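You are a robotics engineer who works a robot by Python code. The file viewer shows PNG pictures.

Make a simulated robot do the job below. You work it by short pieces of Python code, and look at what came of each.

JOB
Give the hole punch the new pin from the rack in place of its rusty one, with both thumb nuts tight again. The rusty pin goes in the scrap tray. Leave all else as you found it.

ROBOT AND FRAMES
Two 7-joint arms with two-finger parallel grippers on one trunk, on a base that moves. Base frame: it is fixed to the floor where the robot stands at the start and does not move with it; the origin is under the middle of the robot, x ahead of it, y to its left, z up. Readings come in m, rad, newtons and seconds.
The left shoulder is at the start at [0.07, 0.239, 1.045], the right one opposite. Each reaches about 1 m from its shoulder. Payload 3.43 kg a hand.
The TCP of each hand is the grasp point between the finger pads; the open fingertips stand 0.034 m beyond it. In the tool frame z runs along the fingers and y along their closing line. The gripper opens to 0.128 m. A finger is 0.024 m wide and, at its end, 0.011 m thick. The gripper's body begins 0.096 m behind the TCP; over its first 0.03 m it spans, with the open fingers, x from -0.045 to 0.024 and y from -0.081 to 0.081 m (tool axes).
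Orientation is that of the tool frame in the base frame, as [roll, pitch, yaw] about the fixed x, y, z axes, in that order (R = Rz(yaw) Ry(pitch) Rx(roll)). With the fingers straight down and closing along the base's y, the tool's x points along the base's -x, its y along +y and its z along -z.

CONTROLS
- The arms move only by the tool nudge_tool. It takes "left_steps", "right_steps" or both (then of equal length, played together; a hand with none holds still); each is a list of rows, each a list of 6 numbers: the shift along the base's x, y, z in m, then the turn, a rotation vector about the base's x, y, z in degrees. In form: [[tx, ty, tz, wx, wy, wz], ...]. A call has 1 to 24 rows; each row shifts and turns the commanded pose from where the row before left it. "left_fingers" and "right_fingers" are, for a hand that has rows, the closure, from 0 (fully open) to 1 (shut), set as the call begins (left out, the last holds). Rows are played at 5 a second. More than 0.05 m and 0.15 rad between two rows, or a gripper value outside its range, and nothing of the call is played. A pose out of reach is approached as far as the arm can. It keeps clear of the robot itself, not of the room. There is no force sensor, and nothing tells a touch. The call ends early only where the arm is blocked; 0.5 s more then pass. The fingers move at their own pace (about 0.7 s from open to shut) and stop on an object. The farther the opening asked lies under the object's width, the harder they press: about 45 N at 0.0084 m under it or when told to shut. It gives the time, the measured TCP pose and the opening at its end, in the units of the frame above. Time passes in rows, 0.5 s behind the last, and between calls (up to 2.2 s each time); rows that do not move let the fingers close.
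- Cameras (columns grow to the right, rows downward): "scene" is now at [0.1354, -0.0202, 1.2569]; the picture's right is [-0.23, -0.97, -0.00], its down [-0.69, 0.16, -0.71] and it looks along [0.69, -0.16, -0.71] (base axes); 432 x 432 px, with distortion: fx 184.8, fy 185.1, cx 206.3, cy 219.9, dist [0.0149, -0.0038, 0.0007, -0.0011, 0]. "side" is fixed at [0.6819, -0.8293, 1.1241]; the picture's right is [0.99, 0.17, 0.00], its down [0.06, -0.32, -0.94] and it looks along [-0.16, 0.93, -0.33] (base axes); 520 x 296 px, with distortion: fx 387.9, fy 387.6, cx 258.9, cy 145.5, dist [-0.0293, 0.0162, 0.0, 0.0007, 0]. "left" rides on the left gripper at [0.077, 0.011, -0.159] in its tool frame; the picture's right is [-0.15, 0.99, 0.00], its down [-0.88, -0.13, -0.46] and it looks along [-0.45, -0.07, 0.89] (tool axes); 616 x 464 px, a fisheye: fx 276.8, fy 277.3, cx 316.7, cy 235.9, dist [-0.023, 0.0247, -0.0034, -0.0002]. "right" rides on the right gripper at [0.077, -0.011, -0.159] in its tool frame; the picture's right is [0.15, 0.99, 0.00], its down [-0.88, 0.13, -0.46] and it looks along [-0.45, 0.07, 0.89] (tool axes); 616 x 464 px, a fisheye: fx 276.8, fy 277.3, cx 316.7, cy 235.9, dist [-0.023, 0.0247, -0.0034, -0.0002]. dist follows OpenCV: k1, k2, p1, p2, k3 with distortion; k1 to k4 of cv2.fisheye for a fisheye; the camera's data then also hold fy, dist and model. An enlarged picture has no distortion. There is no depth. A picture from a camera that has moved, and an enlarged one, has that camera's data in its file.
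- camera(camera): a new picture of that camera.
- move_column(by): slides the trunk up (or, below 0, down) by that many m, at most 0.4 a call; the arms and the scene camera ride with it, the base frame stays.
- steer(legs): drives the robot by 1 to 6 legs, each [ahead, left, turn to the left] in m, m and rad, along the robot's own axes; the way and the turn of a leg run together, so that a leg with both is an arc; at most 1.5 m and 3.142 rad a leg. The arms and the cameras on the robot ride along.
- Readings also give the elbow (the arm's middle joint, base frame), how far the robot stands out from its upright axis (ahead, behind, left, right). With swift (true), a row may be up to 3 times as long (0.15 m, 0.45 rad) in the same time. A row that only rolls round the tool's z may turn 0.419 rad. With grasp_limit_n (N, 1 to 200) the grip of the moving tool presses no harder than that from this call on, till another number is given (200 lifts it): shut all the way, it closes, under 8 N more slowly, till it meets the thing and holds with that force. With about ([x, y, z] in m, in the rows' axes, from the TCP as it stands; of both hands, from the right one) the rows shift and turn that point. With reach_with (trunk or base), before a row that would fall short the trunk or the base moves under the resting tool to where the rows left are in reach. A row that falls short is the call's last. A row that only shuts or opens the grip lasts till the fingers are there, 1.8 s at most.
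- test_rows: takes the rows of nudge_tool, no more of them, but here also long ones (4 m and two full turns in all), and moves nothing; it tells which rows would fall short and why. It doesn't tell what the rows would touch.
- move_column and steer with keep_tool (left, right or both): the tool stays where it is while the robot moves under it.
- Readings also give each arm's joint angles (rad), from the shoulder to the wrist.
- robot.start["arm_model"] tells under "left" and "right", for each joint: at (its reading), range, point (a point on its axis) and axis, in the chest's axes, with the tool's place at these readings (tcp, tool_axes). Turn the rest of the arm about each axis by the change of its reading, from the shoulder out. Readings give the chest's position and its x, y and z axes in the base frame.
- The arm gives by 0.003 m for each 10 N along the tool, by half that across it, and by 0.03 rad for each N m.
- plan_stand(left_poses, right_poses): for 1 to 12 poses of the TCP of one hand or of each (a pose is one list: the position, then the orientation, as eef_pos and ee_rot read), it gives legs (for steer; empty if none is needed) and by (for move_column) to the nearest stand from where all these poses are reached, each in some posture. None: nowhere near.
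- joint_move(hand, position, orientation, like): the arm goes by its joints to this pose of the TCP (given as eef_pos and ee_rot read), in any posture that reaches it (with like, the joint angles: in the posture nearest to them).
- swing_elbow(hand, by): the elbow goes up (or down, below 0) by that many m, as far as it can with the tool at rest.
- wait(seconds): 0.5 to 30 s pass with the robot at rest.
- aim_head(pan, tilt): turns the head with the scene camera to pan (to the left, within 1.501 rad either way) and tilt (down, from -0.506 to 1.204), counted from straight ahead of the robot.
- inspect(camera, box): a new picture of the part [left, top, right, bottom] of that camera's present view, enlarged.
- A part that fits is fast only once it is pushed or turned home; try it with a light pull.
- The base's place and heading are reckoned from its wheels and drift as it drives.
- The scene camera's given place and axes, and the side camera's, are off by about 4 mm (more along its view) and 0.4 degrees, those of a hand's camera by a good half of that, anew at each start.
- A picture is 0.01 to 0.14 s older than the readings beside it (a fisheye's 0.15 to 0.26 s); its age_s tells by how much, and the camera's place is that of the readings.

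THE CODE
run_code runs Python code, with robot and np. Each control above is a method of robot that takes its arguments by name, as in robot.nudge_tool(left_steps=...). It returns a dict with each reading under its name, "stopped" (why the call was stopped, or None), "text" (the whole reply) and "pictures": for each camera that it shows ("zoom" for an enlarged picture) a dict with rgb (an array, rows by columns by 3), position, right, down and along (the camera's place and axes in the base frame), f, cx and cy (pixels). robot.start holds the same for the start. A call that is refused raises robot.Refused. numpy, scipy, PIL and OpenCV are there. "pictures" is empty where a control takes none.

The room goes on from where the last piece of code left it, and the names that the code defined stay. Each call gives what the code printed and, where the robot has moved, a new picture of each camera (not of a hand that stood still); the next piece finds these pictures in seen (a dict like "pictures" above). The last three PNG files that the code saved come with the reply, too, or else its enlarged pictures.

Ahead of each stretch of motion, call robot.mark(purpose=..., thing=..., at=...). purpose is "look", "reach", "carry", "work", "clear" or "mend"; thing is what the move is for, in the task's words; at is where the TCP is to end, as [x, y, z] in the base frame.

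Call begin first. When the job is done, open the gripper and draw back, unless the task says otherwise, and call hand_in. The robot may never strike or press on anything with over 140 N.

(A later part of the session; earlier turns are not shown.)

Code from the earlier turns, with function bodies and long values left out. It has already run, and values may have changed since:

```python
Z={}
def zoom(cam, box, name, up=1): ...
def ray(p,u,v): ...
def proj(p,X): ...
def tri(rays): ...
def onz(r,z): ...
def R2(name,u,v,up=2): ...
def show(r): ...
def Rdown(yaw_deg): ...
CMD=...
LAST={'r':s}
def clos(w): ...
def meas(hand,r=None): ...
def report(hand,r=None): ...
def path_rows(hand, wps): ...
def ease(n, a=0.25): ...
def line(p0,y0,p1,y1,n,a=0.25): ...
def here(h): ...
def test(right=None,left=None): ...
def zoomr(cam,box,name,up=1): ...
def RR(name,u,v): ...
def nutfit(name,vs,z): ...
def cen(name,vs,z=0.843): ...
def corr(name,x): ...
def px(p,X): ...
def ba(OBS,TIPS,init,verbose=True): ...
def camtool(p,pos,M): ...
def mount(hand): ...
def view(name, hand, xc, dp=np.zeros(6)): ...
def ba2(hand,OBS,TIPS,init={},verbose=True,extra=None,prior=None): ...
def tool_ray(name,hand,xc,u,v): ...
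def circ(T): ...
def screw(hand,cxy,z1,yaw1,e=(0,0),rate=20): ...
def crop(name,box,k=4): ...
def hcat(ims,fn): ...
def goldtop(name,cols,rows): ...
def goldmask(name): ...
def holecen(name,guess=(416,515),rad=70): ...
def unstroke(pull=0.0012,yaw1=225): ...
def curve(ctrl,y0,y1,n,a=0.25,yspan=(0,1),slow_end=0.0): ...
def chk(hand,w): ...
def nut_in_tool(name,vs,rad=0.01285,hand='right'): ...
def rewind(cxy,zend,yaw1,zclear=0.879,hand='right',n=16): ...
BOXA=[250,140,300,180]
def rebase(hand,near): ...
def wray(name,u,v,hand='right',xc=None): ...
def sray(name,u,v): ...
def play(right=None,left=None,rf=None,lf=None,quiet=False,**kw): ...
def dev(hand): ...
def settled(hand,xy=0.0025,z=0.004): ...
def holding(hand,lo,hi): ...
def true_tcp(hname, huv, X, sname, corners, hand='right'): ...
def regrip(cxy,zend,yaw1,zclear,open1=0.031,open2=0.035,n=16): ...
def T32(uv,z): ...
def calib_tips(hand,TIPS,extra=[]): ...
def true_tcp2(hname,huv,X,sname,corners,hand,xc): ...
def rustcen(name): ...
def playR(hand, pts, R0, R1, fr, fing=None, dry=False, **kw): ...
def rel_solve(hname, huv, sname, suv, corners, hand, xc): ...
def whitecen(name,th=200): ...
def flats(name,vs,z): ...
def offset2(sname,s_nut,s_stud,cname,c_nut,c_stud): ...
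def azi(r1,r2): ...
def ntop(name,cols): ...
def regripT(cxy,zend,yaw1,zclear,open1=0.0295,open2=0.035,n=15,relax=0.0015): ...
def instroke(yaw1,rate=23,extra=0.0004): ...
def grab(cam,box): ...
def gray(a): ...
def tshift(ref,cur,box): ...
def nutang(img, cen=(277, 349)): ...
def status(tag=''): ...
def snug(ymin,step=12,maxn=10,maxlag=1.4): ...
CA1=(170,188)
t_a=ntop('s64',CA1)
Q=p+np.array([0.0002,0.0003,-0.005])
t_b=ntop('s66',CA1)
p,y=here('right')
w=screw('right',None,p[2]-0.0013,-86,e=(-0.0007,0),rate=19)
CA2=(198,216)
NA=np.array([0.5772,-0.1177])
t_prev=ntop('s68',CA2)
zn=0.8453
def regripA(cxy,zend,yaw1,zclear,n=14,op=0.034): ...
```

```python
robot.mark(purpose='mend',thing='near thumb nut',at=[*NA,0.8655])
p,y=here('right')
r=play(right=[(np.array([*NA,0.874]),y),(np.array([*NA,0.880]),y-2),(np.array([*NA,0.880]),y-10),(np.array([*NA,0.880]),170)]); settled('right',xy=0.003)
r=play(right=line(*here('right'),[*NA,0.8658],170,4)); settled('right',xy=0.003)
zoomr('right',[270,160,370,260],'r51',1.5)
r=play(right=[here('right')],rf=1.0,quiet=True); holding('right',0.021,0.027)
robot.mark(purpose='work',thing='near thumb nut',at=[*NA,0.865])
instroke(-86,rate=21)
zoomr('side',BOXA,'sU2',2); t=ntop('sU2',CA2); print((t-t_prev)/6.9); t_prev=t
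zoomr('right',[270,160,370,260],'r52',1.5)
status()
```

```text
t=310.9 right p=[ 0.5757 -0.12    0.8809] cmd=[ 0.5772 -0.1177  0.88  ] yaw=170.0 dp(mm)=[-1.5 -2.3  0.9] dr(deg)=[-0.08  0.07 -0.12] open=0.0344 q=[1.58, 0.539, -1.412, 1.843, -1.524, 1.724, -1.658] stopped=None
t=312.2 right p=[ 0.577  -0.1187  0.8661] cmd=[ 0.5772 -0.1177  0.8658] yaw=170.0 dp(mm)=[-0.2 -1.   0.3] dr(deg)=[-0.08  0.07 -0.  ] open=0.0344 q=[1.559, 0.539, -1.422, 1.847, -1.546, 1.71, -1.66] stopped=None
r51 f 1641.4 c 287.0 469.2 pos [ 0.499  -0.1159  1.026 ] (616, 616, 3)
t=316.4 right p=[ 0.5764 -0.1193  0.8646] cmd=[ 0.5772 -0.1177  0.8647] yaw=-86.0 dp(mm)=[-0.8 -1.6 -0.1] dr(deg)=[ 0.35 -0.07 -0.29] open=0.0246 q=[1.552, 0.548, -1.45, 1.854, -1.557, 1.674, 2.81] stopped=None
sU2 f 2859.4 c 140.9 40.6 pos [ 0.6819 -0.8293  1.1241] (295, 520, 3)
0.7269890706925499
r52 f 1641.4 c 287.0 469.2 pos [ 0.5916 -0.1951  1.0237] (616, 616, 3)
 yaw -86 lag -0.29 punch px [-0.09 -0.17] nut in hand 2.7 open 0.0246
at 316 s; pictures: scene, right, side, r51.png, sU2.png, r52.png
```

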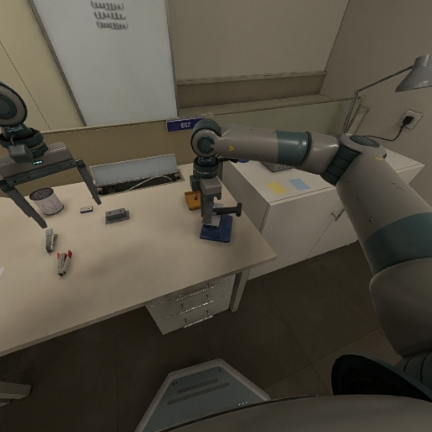

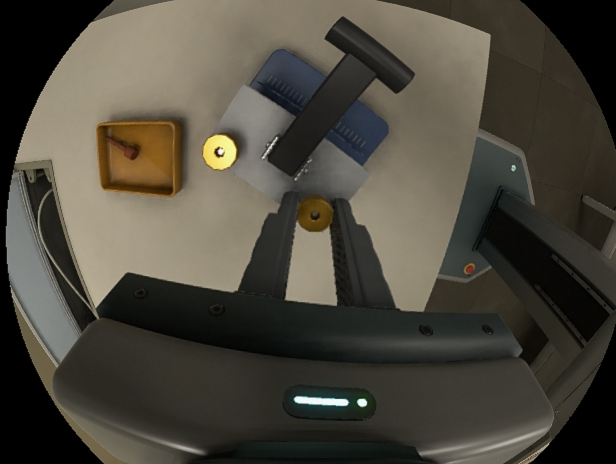

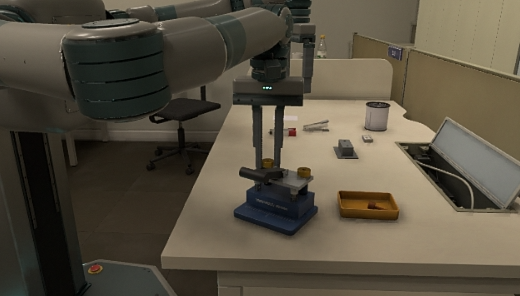

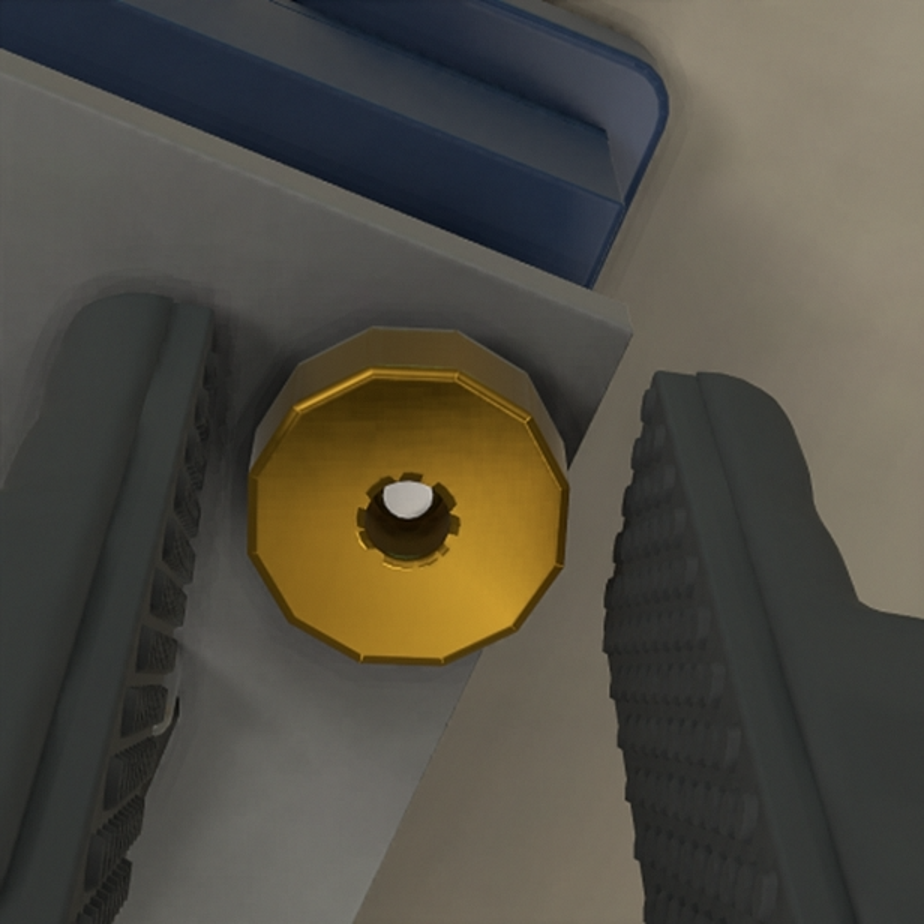

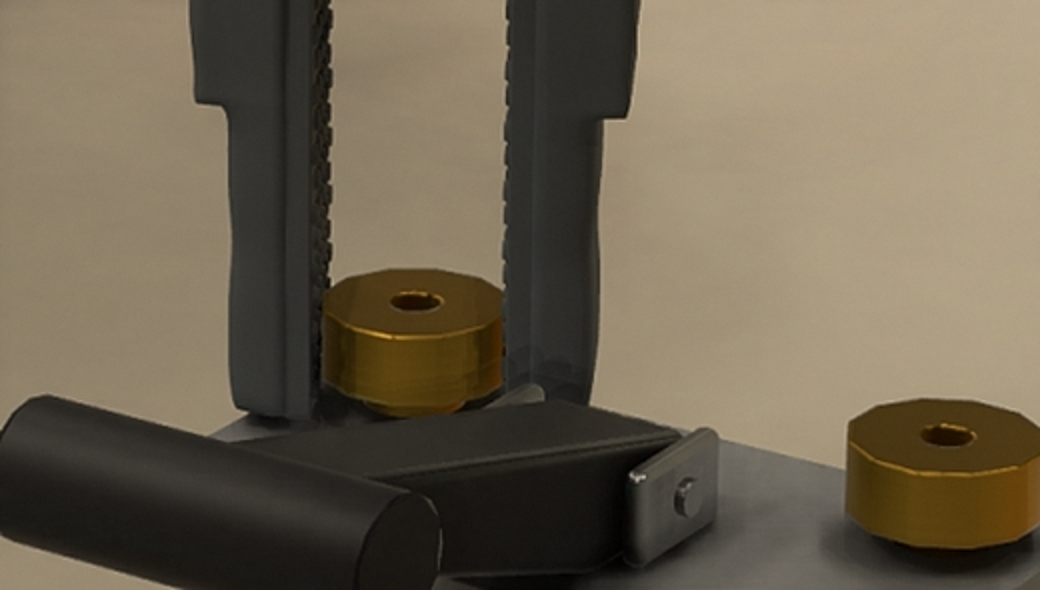

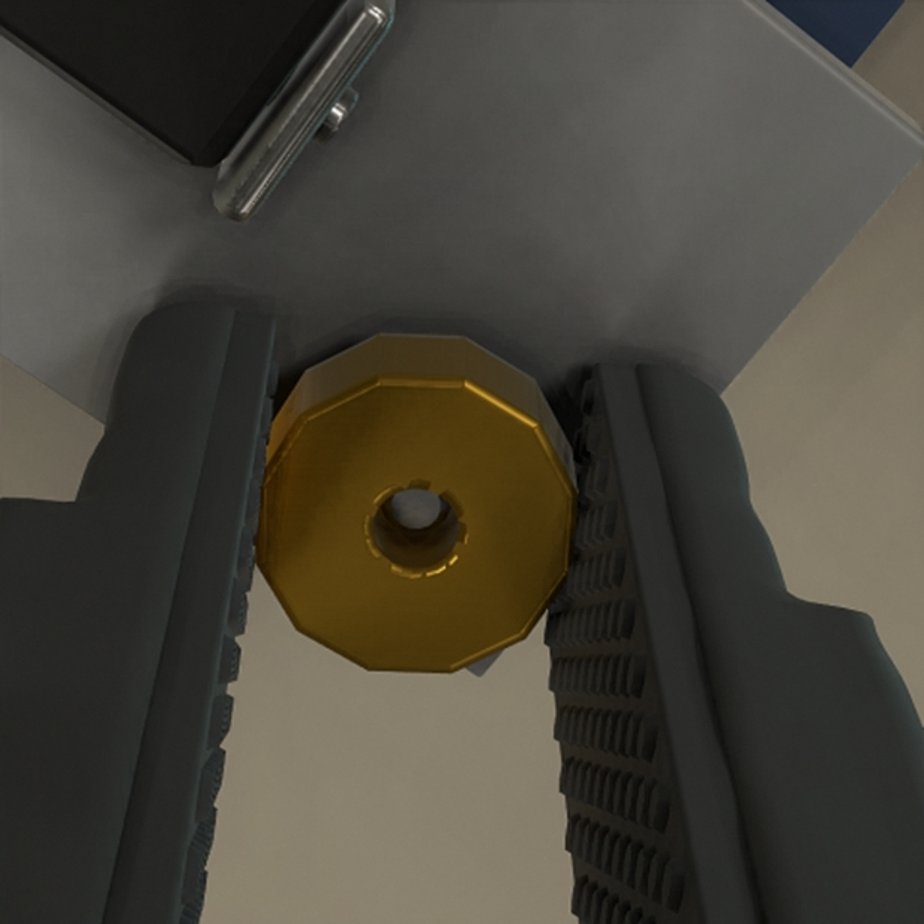

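```python
NA=np.array([0.5772,-0.1179])
regripA(NA,0.8648,170,0.881,n=13)
status('grip')
instroke(-20,rate=19,extra=0); lag,sh,a=status()
if lag<0.6 and np.linalg.norm(sh)<1.5:
    instroke(-86,rate=14,extra=0); status()
zoomr('side',BOXA,'sU3',2); t=ntop('sU3',CA2); print((t-t_prev)/6.9); t_prev=t
zoomr('right',[270,160,370,260],'r53',1.5)
```

```text
t=320.4 right p=[ 0.5779 -0.118   0.88  ] cmd=[ 0.5772 -0.1179  0.881 ] yaw=170.0 dp(mm)=[ 0.7 -0.1 -1. ] dr(deg)=[ 0.06 -0.19 -0.12] open=0.0344 q=[1.525, 0.538, -1.372, 1.852, -1.566, 1.747, -1.655] stopped=None
t=321.5 right p=[ 0.5769 -0.1188  0.8653] cmd=[ 0.5772 -0.1179  0.8648] yaw=170.0 dp(mm)=[-0.3 -0.9  0.5] dr(deg)=[ 0.06 -0.19 -0.12] open=0.0344 q=[1.503, 0.541, -1.382, 1.857, -1.59, 1.73, -1.658] stopped=None
grip yaw 170 lag -0.12 punch px [-0.13 -0.16] nut in hand -11.8 open 0.023
t=325.0 right p=[ 0.5768 -0.1182  0.8634] cmd=[ 0.5772 -0.1179  0.8643] yaw=-20.0 dp(mm)=[-0.4 -0.3 -0.9] dr(deg)=[ 0.05  0.23 -0.05] open=0.0229 q=[1.463, 0.532, -1.328, 1.85, -1.609, 1.775, 1.653] stopped=None
 yaw -20 lag -0.05 punch px [-0.13 -0.15] nut in hand -13.2 open 0.0229
t=326.8 right p=[ 0.5768 -0.1183  0.8632] cmd=[ 0.5772 -0.1179  0.8641] yaw=-86.0 dp(mm)=[-0.4 -0.4 -0.9] dr(deg)=[ 0.33  0.17 -0.  ] open=0.0229 q=[1.443, 0.531, -1.302, 1.852, -1.621, 1.789, 2.801] stopped=None
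 yaw -86 lag -0.0 punch px [-0.12 -0.15] nut in hand -13.6 open 0.0229
sU3 f 2859.4 c 140.9 40.6 pos [ 0.6819 -0.8293  1.1241] (295, 520, 3)
0.6516761158931466
r53 f 1641.4 c 287.0 469.2 pos [ 0.5931 -0.1951  1.0233] (616, 616, 3)
at 327 s; pictures: scene, side, sU3.png, r53.png
```

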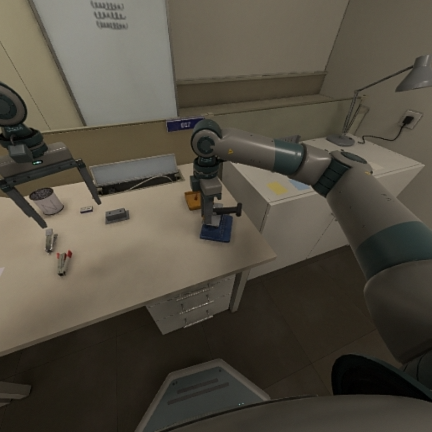

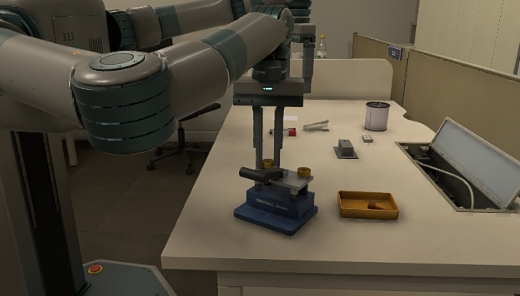

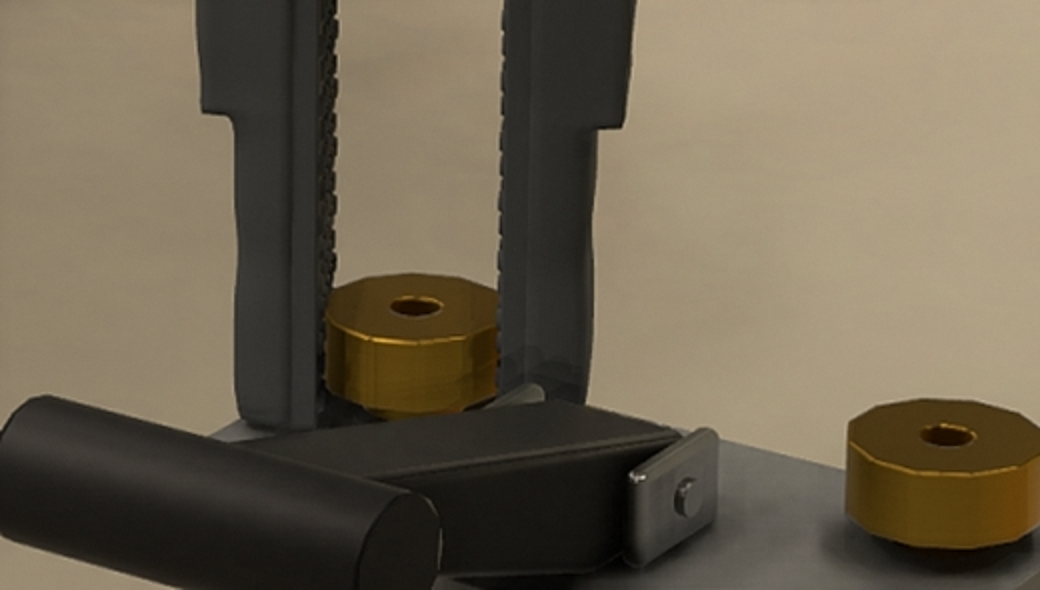

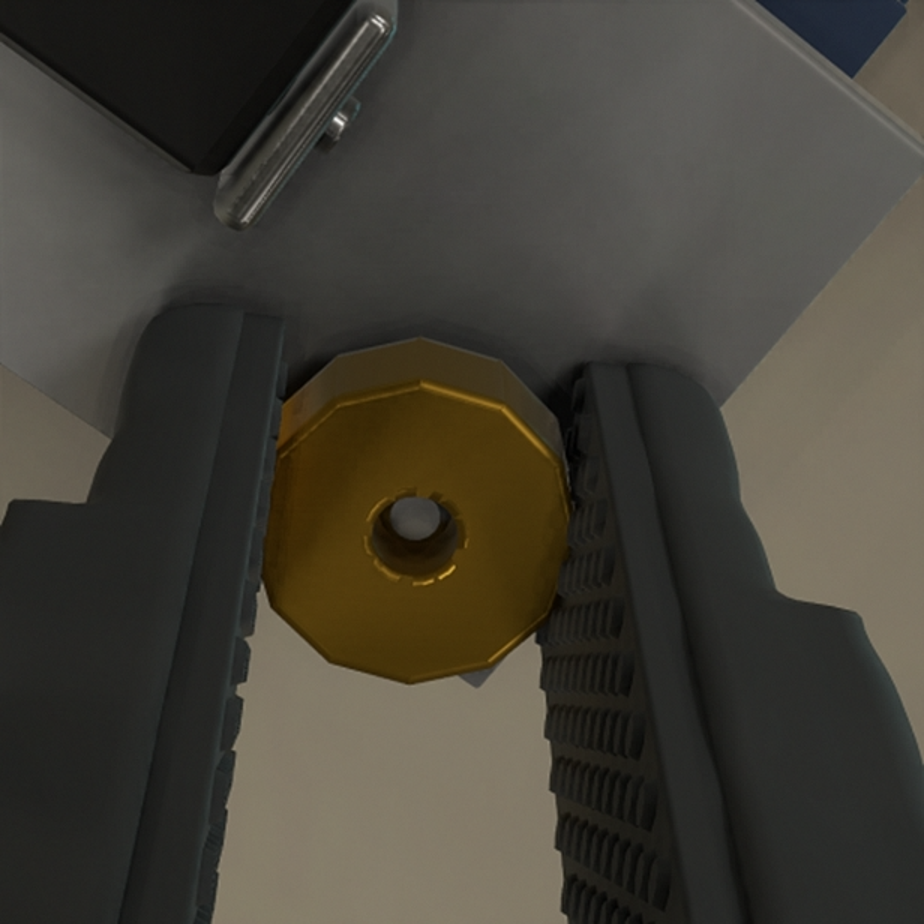

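```python
regripA(NA,0.8655,169,0.881,n=13)
l0,sh0,a0=status('grip')
instroke(110,rate=14,extra=0); lag,sh,a=status()
hist=[lag]
while CMD['right']['yaw']>-70:
    if lag>1.1 or np.linalg.norm(sh-sh0)>1.5: break
    step=24 if lag<0.5 else 12
    p,y=here('right')
    play(right=[(p,y-step*f) for f in ((1/3,2/3,1) if step>16 else (0.5,1))],quiet=True)
    lag,sh,a=status()
zoomr('side',BOXA,'sU4',2)
zoomr('right',[270,160,370,260],'r54',1.5)
```

```text
t=330.7 right p=[ 0.5774 -0.1191  0.8827] cmd=[ 0.5772 -0.1179  0.881 ] yaw=169.0 dp(mm)=[ 0.2 -1.2  1.7] dr(deg)=[-0.11 -0.09 -0.21] open=0.0341 q=[1.485, 0.524, -1.311, 1.843, -1.592, 1.801, -1.641] stopped=None
t=331.7 right p=[ 0.578  -0.1189  0.8659] cmd=[ 0.5772 -0.1179  0.8655] yaw=169.0 dp(mm)=[ 0.8 -1.   0.4] dr(deg)=[-0.04 -0.05 -0.21] open=0.0341 q=[1.463, 0.525, -1.321, 1.847, -1.614, 1.784, -1.641] stopped=None
grip yaw 169 lag -0.21 punch px [-0.1  -0.18] nut in hand 3.0 open 0.0243
t=333.9 right p=[ 0.5765 -0.1186  0.8657] cmd=[ 0.5772 -0.1179  0.8653] yaw=110.0 dp(mm)=[-0.7 -0.7  0.4] dr(deg)=[-0.34  0.1  -0.16] open=0.0242 q=[1.449, 0.525, -1.302, 1.848, -1.621, 1.803, -0.614] stopped=None
 yaw 110 lag -0.16 punch px [-0.09 -0.19] nut in hand 1.9 open 0.0242
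 yaw 86 lag 0.46 punch px [-0.08 -0.19] nut in hand 2.0 open 0.0242
 yaw 62 lag 0.57 punch px [-0.07 -0.21] nut in hand 1.8 open 0.0242
 yaw 50 lag 0.36 punch px [-0.06 -0.22] nut in hand 2.3 open 0.0242
 yaw 26 lag 0.53 punch px [-0.04 -0.23] nut in hand 3.1 open 0.0242
 yaw 14 lag 0.67 punch px [-0.03 -0.25] nut in hand 3.0 open 0.0242
 yaw 2 lag 0.81 punch px [-0.02 -0.26] nut in hand 2.3 open 0.0242
 yaw -10 lag 0.6 punch px [-0.02 -0.26] nut in hand 2.0 open 0.0242
 yaw -22 lag 0.92 punch px [-0.01 -0.26] nut in hand 2.5 open 0.0242
 yaw -34 lag 1.0 punch px [ 0.   -0.27] nut in hand 2.2 open 0.0243
 yaw -46 lag 0.28 punch px [ 0.01 -0.27] nut in hand -9.1 open 0.0249
 yaw -70 lag 0.5 punch px [ 0.01 -0.27] nut in hand -0.2 open 0.023
sU4 f 2859.4 c 140.9 40.6 pos [ 0.6819 -0.8293  1.1241] (295, 520, 3)
r54 f 1641.4 c 287.0 469.2 pos [ 0.6139 -0.187   1.0246] (616, 616, 3)
at 345 s; pictures: scene, right, side, sU4.png, r54.png
```

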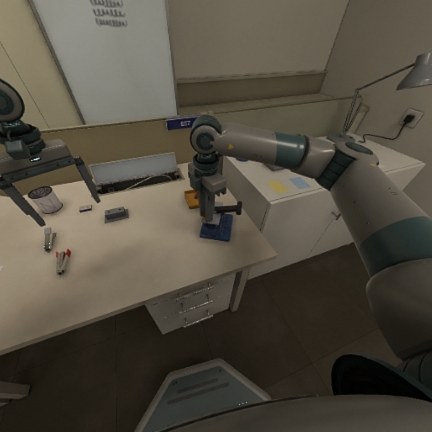

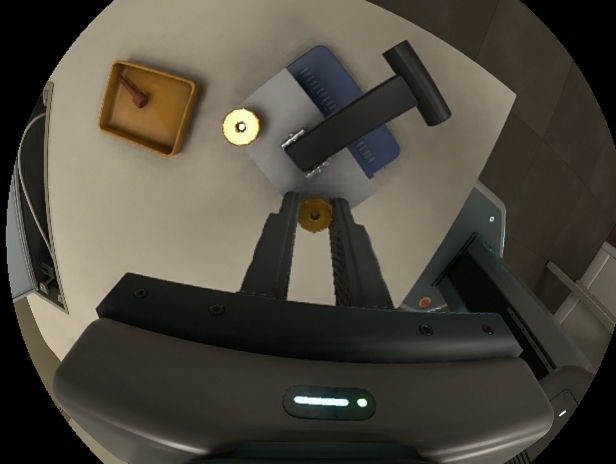

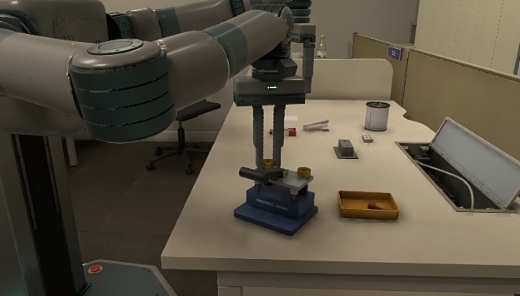

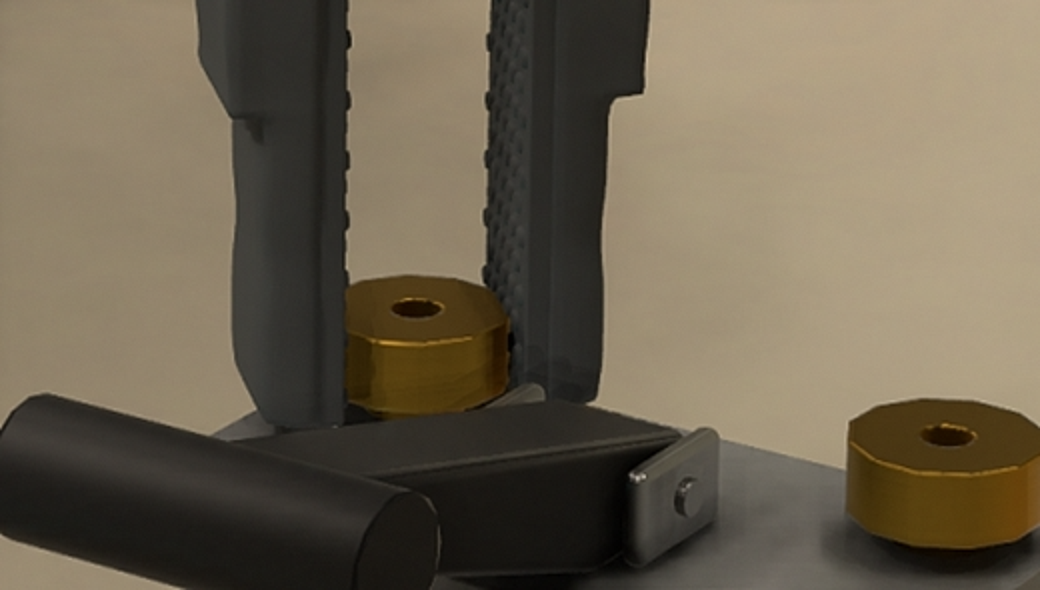

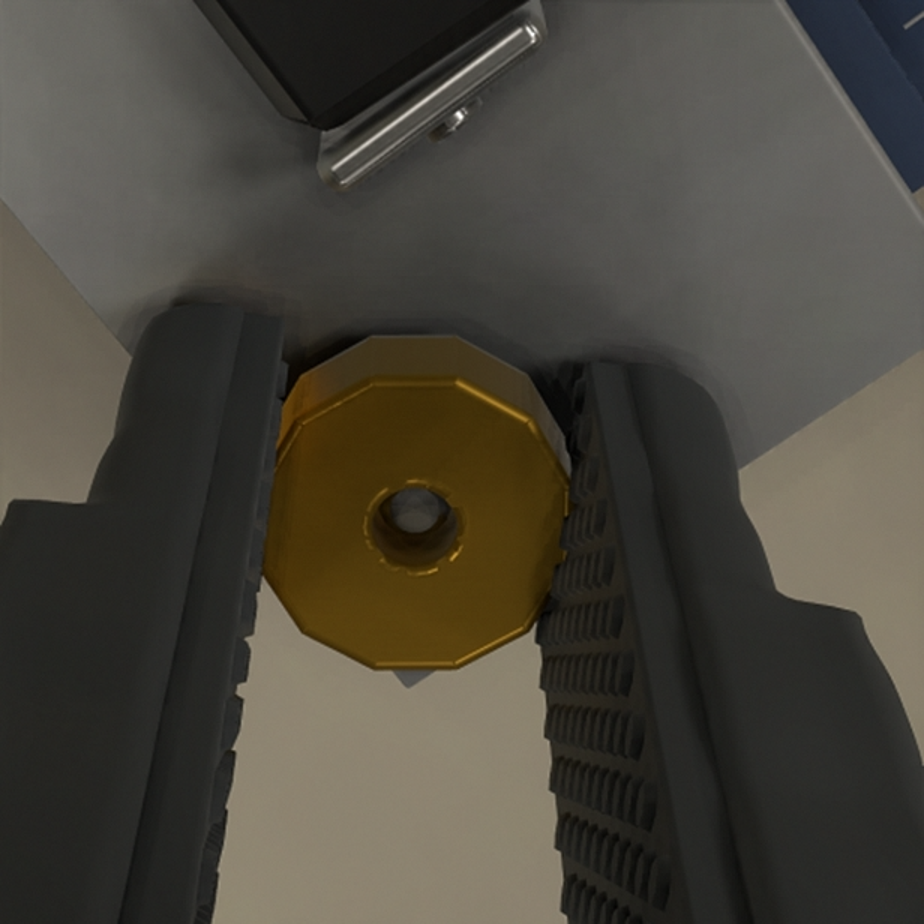

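```python
for i in range(2):
    p,y=here('right')
    play(right=[(p,y-3.5),(p,y-7)],quiet=True); lag,sh,a=status()
    if lag>1.3: break
```

```text
yaw -77 lag 0.8 punch px [ 0.01 -0.27] nut in hand -0.2 open 0.023
 yaw -84 lag 0.81 punch px [ 0.01 -0.28] nut in hand -0.5 open 0.023
at 347 s; pictures: scene, right, side, 512_zoom.png, 514_zoom.png, 515_zoom.png
```

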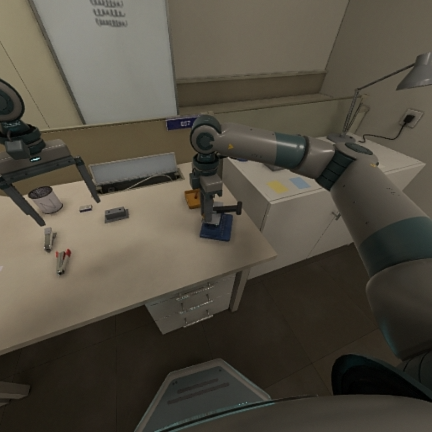

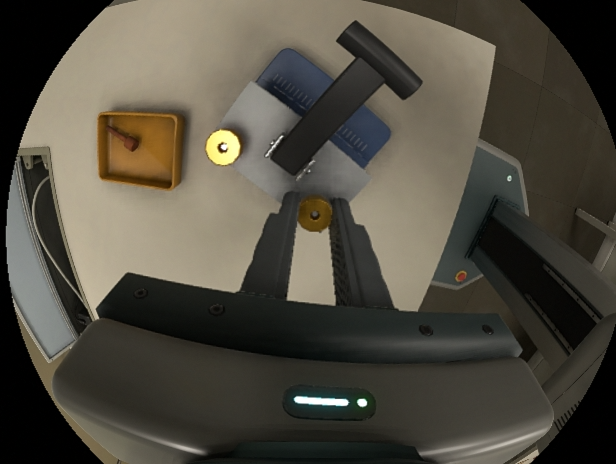

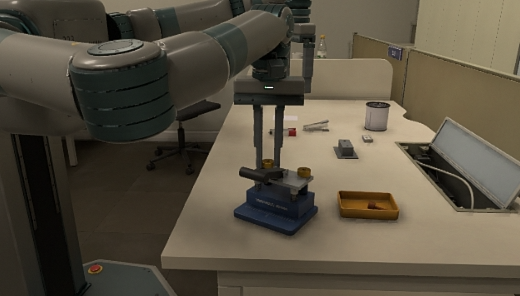

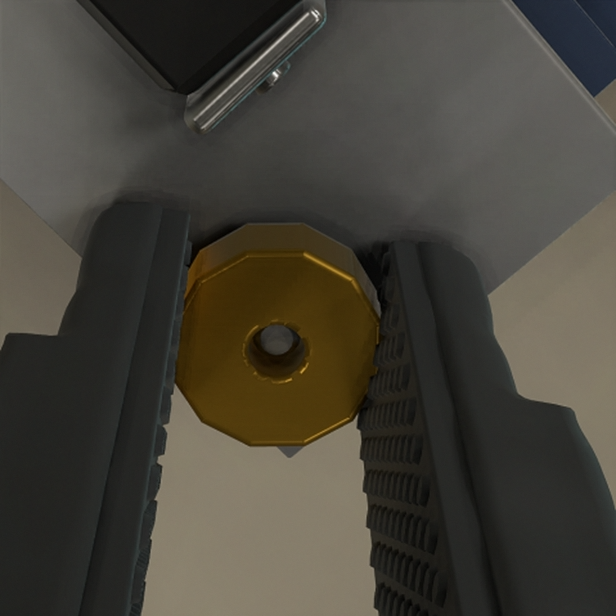

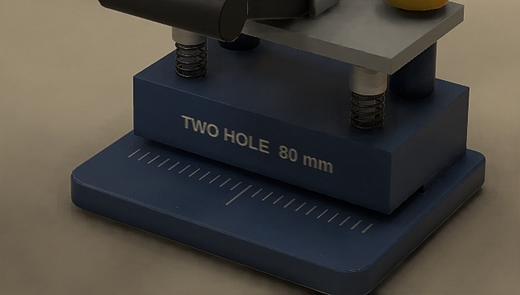

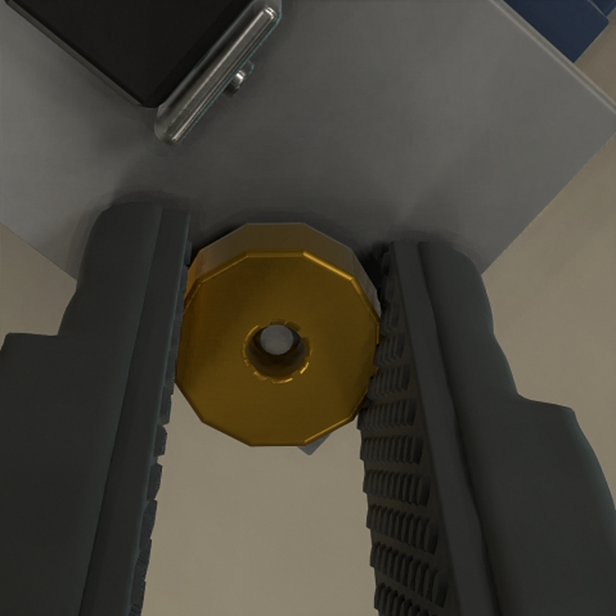

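```python
zoomr('right',[270,160,370,260],'r55',1.5)
def cropc(n,c,k=6,h=62): return crop(n,(int(c[0]-h),int(c[1]-h),int(c[0]+h),int(c[1]+h)),4)
hcat([cropc('r18',(416,512)),cropc('r55',(415,526))],'c1.png')
def outline_center(name,guess):
    # fit the projected 12-gon's lower half to the gold mask edge: use near edge positions
    m=goldmask(name).astype(np.float32); up=Z[name]['up']; gx,gy=np.array(guess)/up
    col=m[:,int(gx)-8:int(gx)+9].mean(1); ys=np.nonzero(col>0.5)[0]; ys=ys[(ys>gy-150)&(ys<gy+130)]
    return ys.min()*up,ys.max()*up
for n,g in [('r18',(416,512)),('r19',(416,512)),('r55',(415,526)),('r5',(416,515)),('rT5',(417,521))]:
    im=gray(Z[n]['rgb']); up=1.5; cx=int(g[0]/up); cy=int(g[1]/up)
    prof=im[cy-36:cy+36,cx-3:cx+4].mean(1); print(n,outline_center(n,g),np.round(prof).astype(int).tolist())
```

```text
r55 f 1641.4 c 287.0 469.2 pos [ 0.5972 -0.1932  1.0245] (616, 616, 3)
r18 (np.float64(354.0), np.float64(652.5)) [95, 94, 94, 95, 94, 95, 95, 94, 87, 86, 106, 119, 119, 117, 118, 119, 120, 120, 119, 119, 119, 121, 122, 122, 122, 123, 124, 126, 126, 125, 124, 122, 120, 118, 114, 109, 103, 98, 97, 60, 12, 2, 4, 5, 5, 4, 5, 6, 7, 9, 10, 9, 10, 12, 14, 16, 15, 14, 14, 17, 18, 22, 50, 92, 93, 88, 89, 87, 88, 89, 89, 88]
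r19 (np.float64(351.0), np.float64(654.0)) [50, 50, 52, 52, 55, 63, 59, 52, 51, 52, 50, 50, 51, 51, 51, 53, 54, 54, 53, 53, 54, 53, 53, 55, 57, 58, 59, 61, 61, 61, 61, 60, 59, 60, 59, 55, 52, 50, 41, 19, 0, 0, 2, 2, 2, 2, 2, 2, 3, 5, 4, 5, 6, 7, 8, 9, 7, 5, 7, 9, 10, 16, 33, 51, 52, 56, 70, 73, 60, 56, 57, 58]
r55 (np.float64(367.5), np.float64(666.0)) [60, 60, 61, 61, 58, 54, 57, 53, 44, 42, 49, 63, 69, 65, 64, 65, 65, 66, 68, 68, 68, 67, 67, 67, 69, 70, 72, 73, 73, 72, 72, 73, 73, 71, 71, 70, 68, 65, 65, 59, 42, 19, 14, 17, 18, 16, 16, 15, 14, 16, 19, 24, 26, 27, 27, 29, 30, 33, 32, 34, 33, 34, 36, 41, 46, 53, 60, 72, 82, 69, 59, 60]
r5 (np.float64(355.5), np.float64(658.5)) [116, 115, 115, 116, 116, 115, 114, 112, 113, 116, 133, 152, 153, 150, 149, 150, 150, 149, 150, 151, 152, 151, 151, 150, 152, 154, 156, 156, 155, 156, 155, 154, 153, 151, 148, 143, 136, 130, 127, 112, 44, 10, 21, 24, 22, 21, 19, 18, 19, 23, 27, 30, 32, 34, 35, 36, 38, 39, 39, 39, 41, 40, 51, 90, 115, 110, 109, 109, 110, 110, 110, 110]
rT5 (np.float64(342.0), np.float64(666.0)) [87, 87, 85, 77, 67, 63, 63, 60, 60, 79, 101, 108, 107, 107, 107, 109, 110, 110, 110, 109, 109, 110, 109, 110, 111, 112, 114, 113, 113, 113, 112, 112, 111, 109, 106, 102, 97, 94, 94, 80, 36, 21, 27, 23, 23, 21, 21, 21, 22, 24, 29, 33, 36, 37, 37, 39, 41, 43, 45, 45, 44, 43, 47, 58, 65, 67, 79, 101, 107, 94, 82, 83]
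at 347 s; pictures: r55.png, c1.png
```

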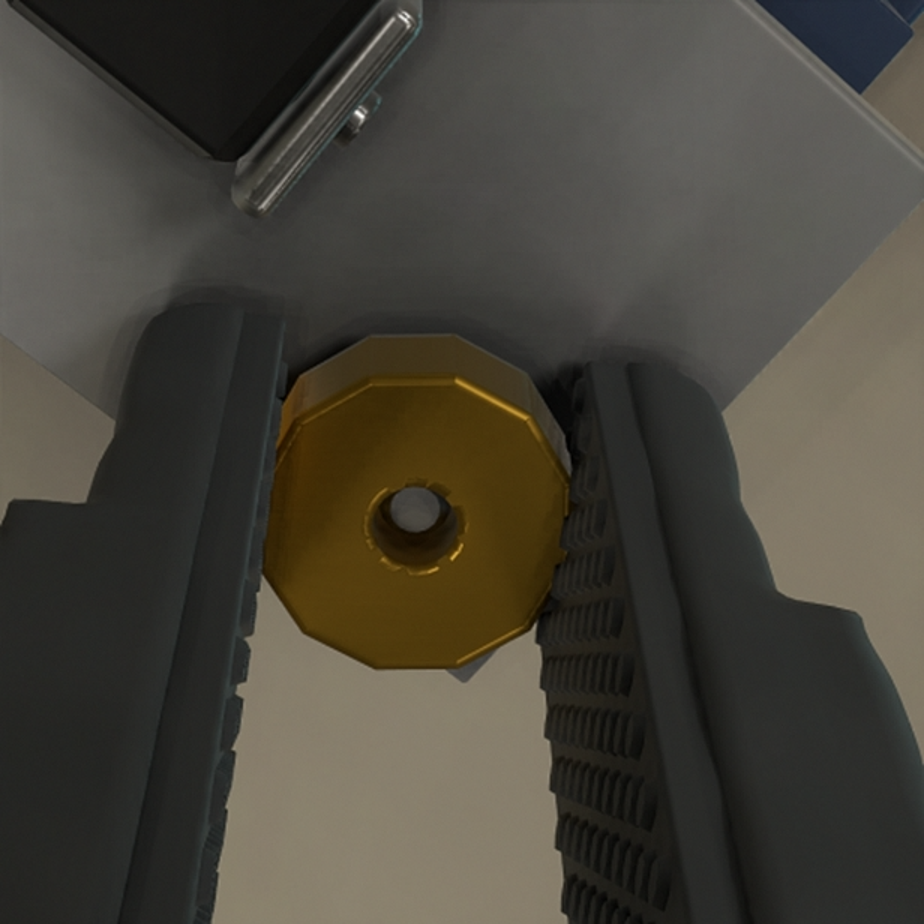

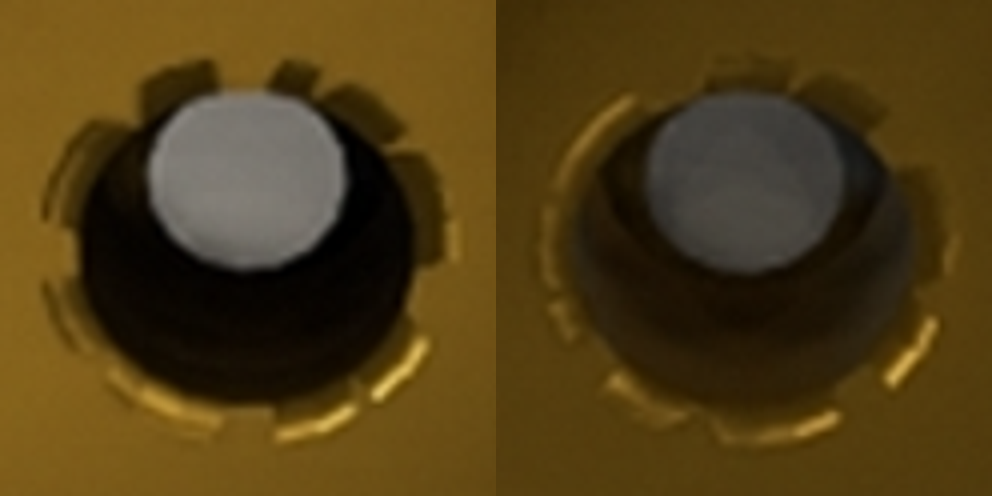

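```python
zoomr('side',[232,150,332,235],'s_now')
zoomr('right',[200,100,440,340],'r_now')
print(LAST['r']['text'])
```

```text
s_now f 1344.1 c 179.7 -15.7 pos [ 0.6819 -0.8293  1.1241] (295, 520, 3)
r_now f 601.4 c 297.9 354.1 pos [ 0.5972 -0.1932  1.0245] (616, 616, 3)
time: 347.2
left_eef_pos: [0.5979, 0.2603, 0.9523]
left_ee_rot: [3.138, -0.002, -2.621]
left_opening: 0.1276
left_joint angles: [1.805, 0.789, -1.559, 1.772, 1.768, -1.714, 1.517]
left_elbow: [0.3838, 0.521, 1.1387]
right_eef_pos: [0.5767, -0.1187, 0.8652]
right_ee_rot: [3.138, 0.001, -1.452]
right_opening: 0.023
right_joint angles: [1.501, 0.534, -1.358, 1.847, -1.58, 1.756, 2.758]
right_elbow: [0.4539, -0.4312, 1.0448]
right joints allow a turn about the tool's z of: [0.175, -5.76]
trunk travel left (down, up): [-0.542, 0.398]
robot x, y, heading: [-0.0005, -0.0008, -0.001]
stands out: [0.652, 0.299, 0.594, 0.503]
chest position: [0.0046, 0.0004, 1.0628]
chest axes: [[1.0, 0.0001, -0.0041], [-0.0001, 1.0, -0.0005], [0.0041, 0.0005, 1.0]]
head pan, tilt: [-0.23, 0.78]
at 347 s; pictures: s_now.png, r_now.png
```

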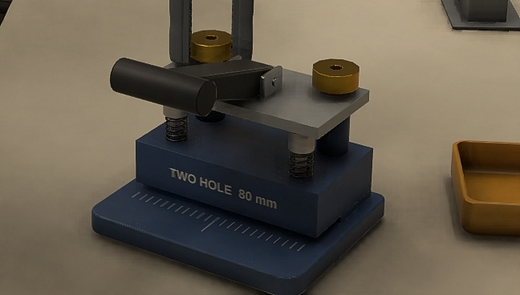

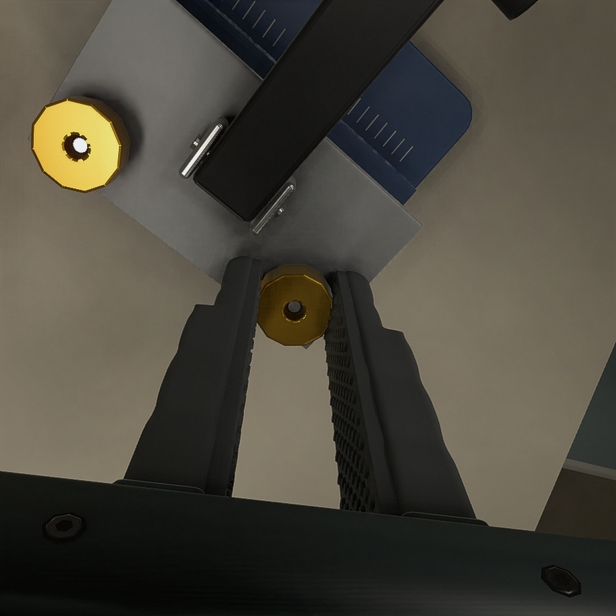

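```python
status('before')
p,y=here('right')
robot.mark(purpose='work', thing='near thumb nut', at=[float(p[0]),float(p[1]),float(p[2])])
r=play(right=[(p,y-2),(p,y-4.5),(p,y-7),(p,y-9)])
status('after')
zoomr('right',[200,100,440,340],'r_now2')
```

```text
before yaw -84 lag 0.81 punch px [ 0.01 -0.28] nut in hand -0.5 open 0.023
t=348.4 right p=[ 0.5767 -0.1188  0.8652] cmd=[ 0.5772 -0.1179  0.8653] yaw=-93.0 dp(mm)=[-0.5 -0.9 -0.1] dr(deg)=[0.01 0.21 0.75] open=0.023 q=[1.499, 0.536, -1.356, 1.848, -1.581, 1.758, 2.915] stopped=None
after yaw -93 lag 0.75 punch px [ 0.01 -0.28] nut in hand -1.1 open 0.023
r_now2 f 601.4 c 297.9 354.1 pos [ 0.5852 -0.1962  1.0241] (616, 616, 3)
at 348 s; pictures: scene, right, side, r_now2.png
```

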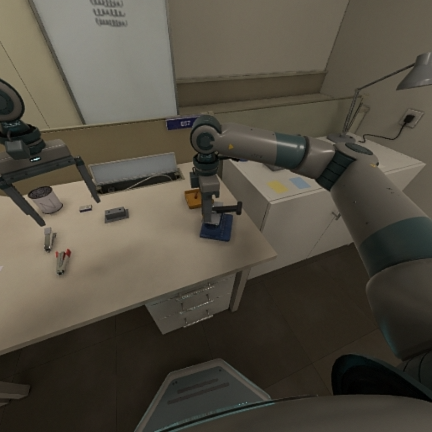

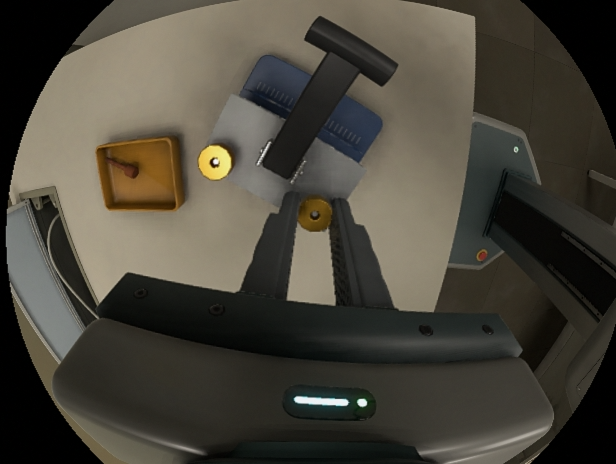

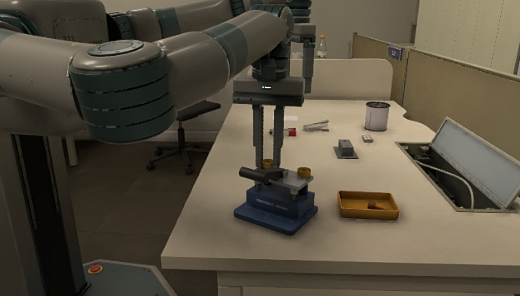

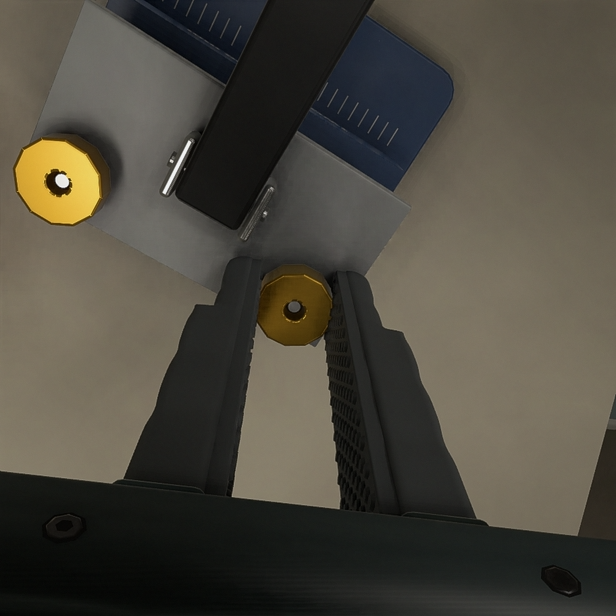

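```python
robot.mark(purpose='reach', thing='near thumb nut', at=[0.5772,-0.1179,0.8655])
regripA(NA,0.8655,87,0.881,n=10)
status('regripped')
zoomr('right',[200,100,440,340],'r_now3')
```

```text
t=351.7 right p=[ 0.5773 -0.1188  0.8808] cmd=[ 0.5772 -0.1179  0.881 ] yaw=87.0 dp(mm)=[ 0.1 -0.9 -0.2] dr(deg)=[-0.23  0.05 -0.03] open=0.0341 q=[1.534, 0.532, -1.367, 1.843, -1.555, 1.761, -0.209] stopped=None
t=352.7 right p=[ 0.5768 -0.1193  0.8666] cmd=[ 0.5772 -0.1179  0.8655] yaw=87.0 dp(mm)=[-0.4 -1.4  1.1] dr(deg)=[-0.22  0.1  -0.14] open=0.0341 q=[1.513, 0.534, -1.379, 1.847, -1.578, 1.745, -0.209] stopped=None
regripped yaw 87 lag -0.14 punch px [ 0.05 -0.32] nut in hand -2.2 open 0.0232
r_now3 f 601.4 c 297.9 354.1 pos [ 0.5683 -0.0409  1.0256] (616, 616, 3)
at 353 s; pictures: scene, right, side, r_now3.png
```

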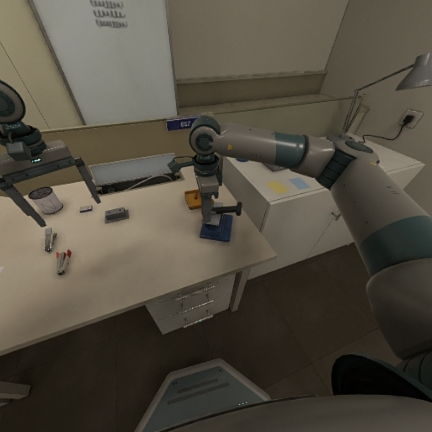

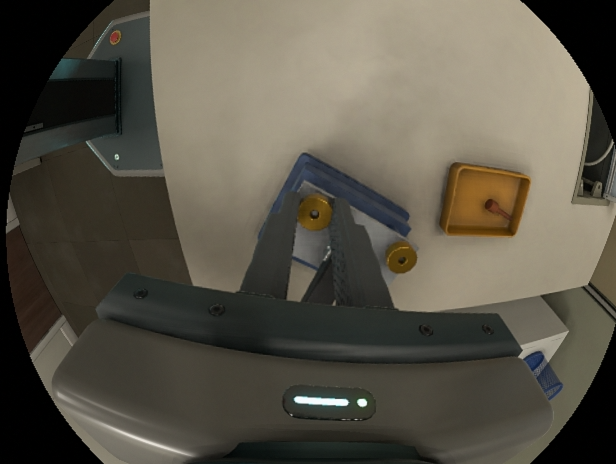

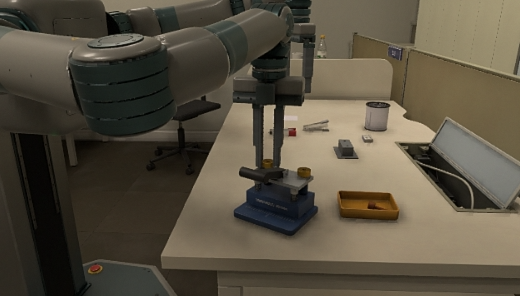

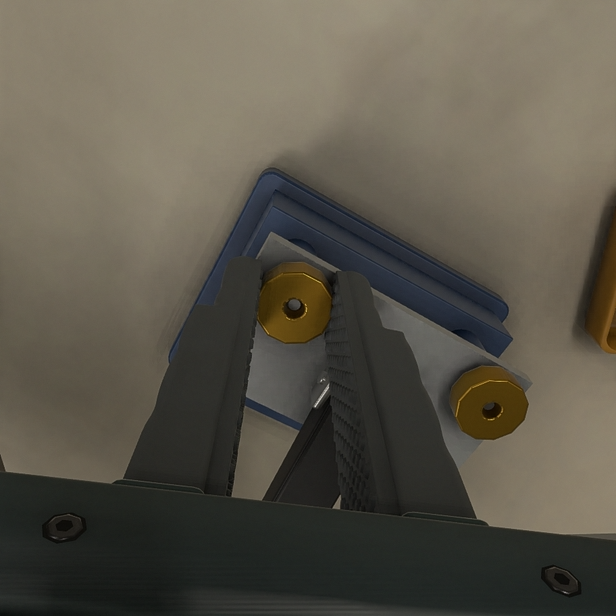

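```python
robot.mark(purpose='work', thing='near thumb nut', at=[0.5772,-0.1179,0.8653])
def snug2(ymin,step=15,maxn=6,maxlag=1.15,maxslip=8):
    lag,sh0,prev=status('start'); slip=0
    for i in range(maxn):
        p,y=here('right')
        if y-step<ymin: print('range end'); return False
        q=p-[0,0,0.001*step/360]
        play(right=[(p,y-step/2),(q,y-step)],quiet=True)
        lag,sh,a=status(); da=(a-prev+15)%30-15; prev=a; slip+=da
        if np.linalg.norm(sh-sh0)>1.0 or abs(slip)>maxslip or lag>maxlag: print('stop: slip',slip,'lag',lag); return True
    return False
print(snug2(-93,step=15,maxn=5))
zoomr('right',[200,100,440,340],'r_now4')
```

```text
start yaw 87 lag -0.14 punch px [ 0.05 -0.32] nut in hand -2.1 open 0.0232
 yaw 72 lag 1.17 punch px [ 0.05 -0.33] nut in hand -2.7 open 0.0232
stop: slip -0.6000004 lag 1.1653829664308024
True
r_now4 f 601.4 c 297.9 354.1 pos [ 0.5885 -0.0405  1.025 ] (616, 616, 3)
at 354 s; pictures: scene, right, side, r_now4.png
```

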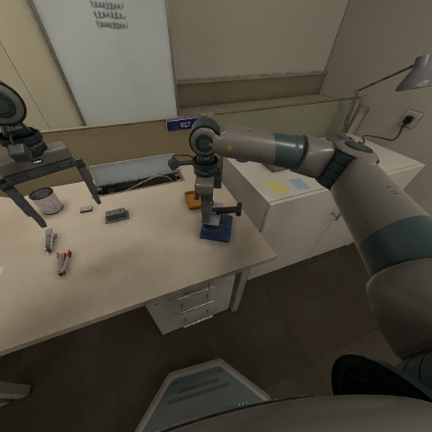

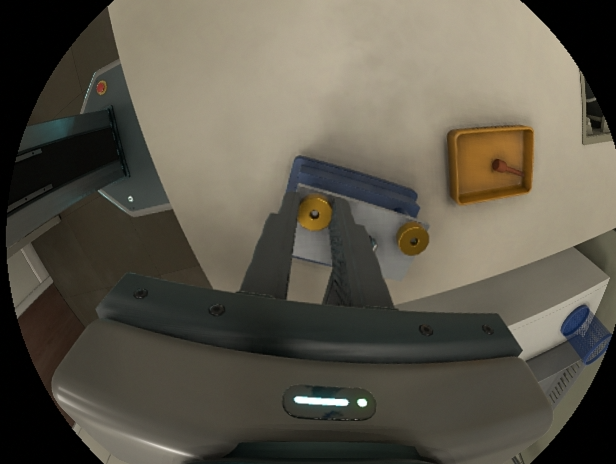

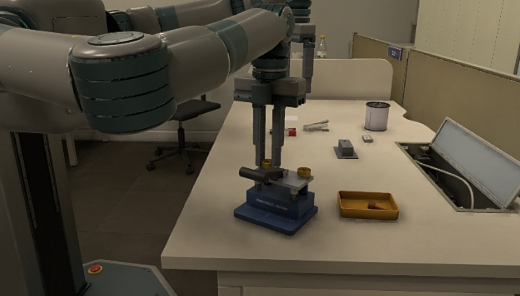

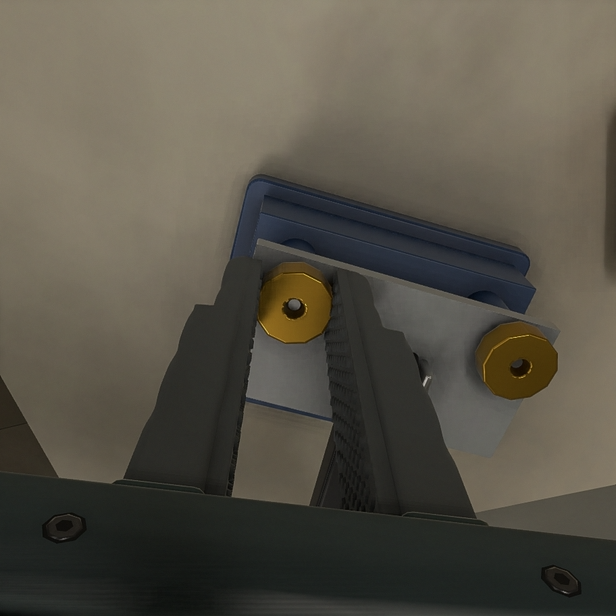

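```python
print(snug2(-93,step=12,maxn=1))
```

```text
start yaw 72 lag 1.17 punch px [ 0.05 -0.33] nut in hand -2.7 open 0.0232
 yaw 60 lag 0.91 punch px [ 0.05 -0.33] nut in hand -3.1 open 0.0232
False
at 355 s; pictures: scene, right, side, 542_zoom.png, 544_zoom.png, 545_zoom.png
```

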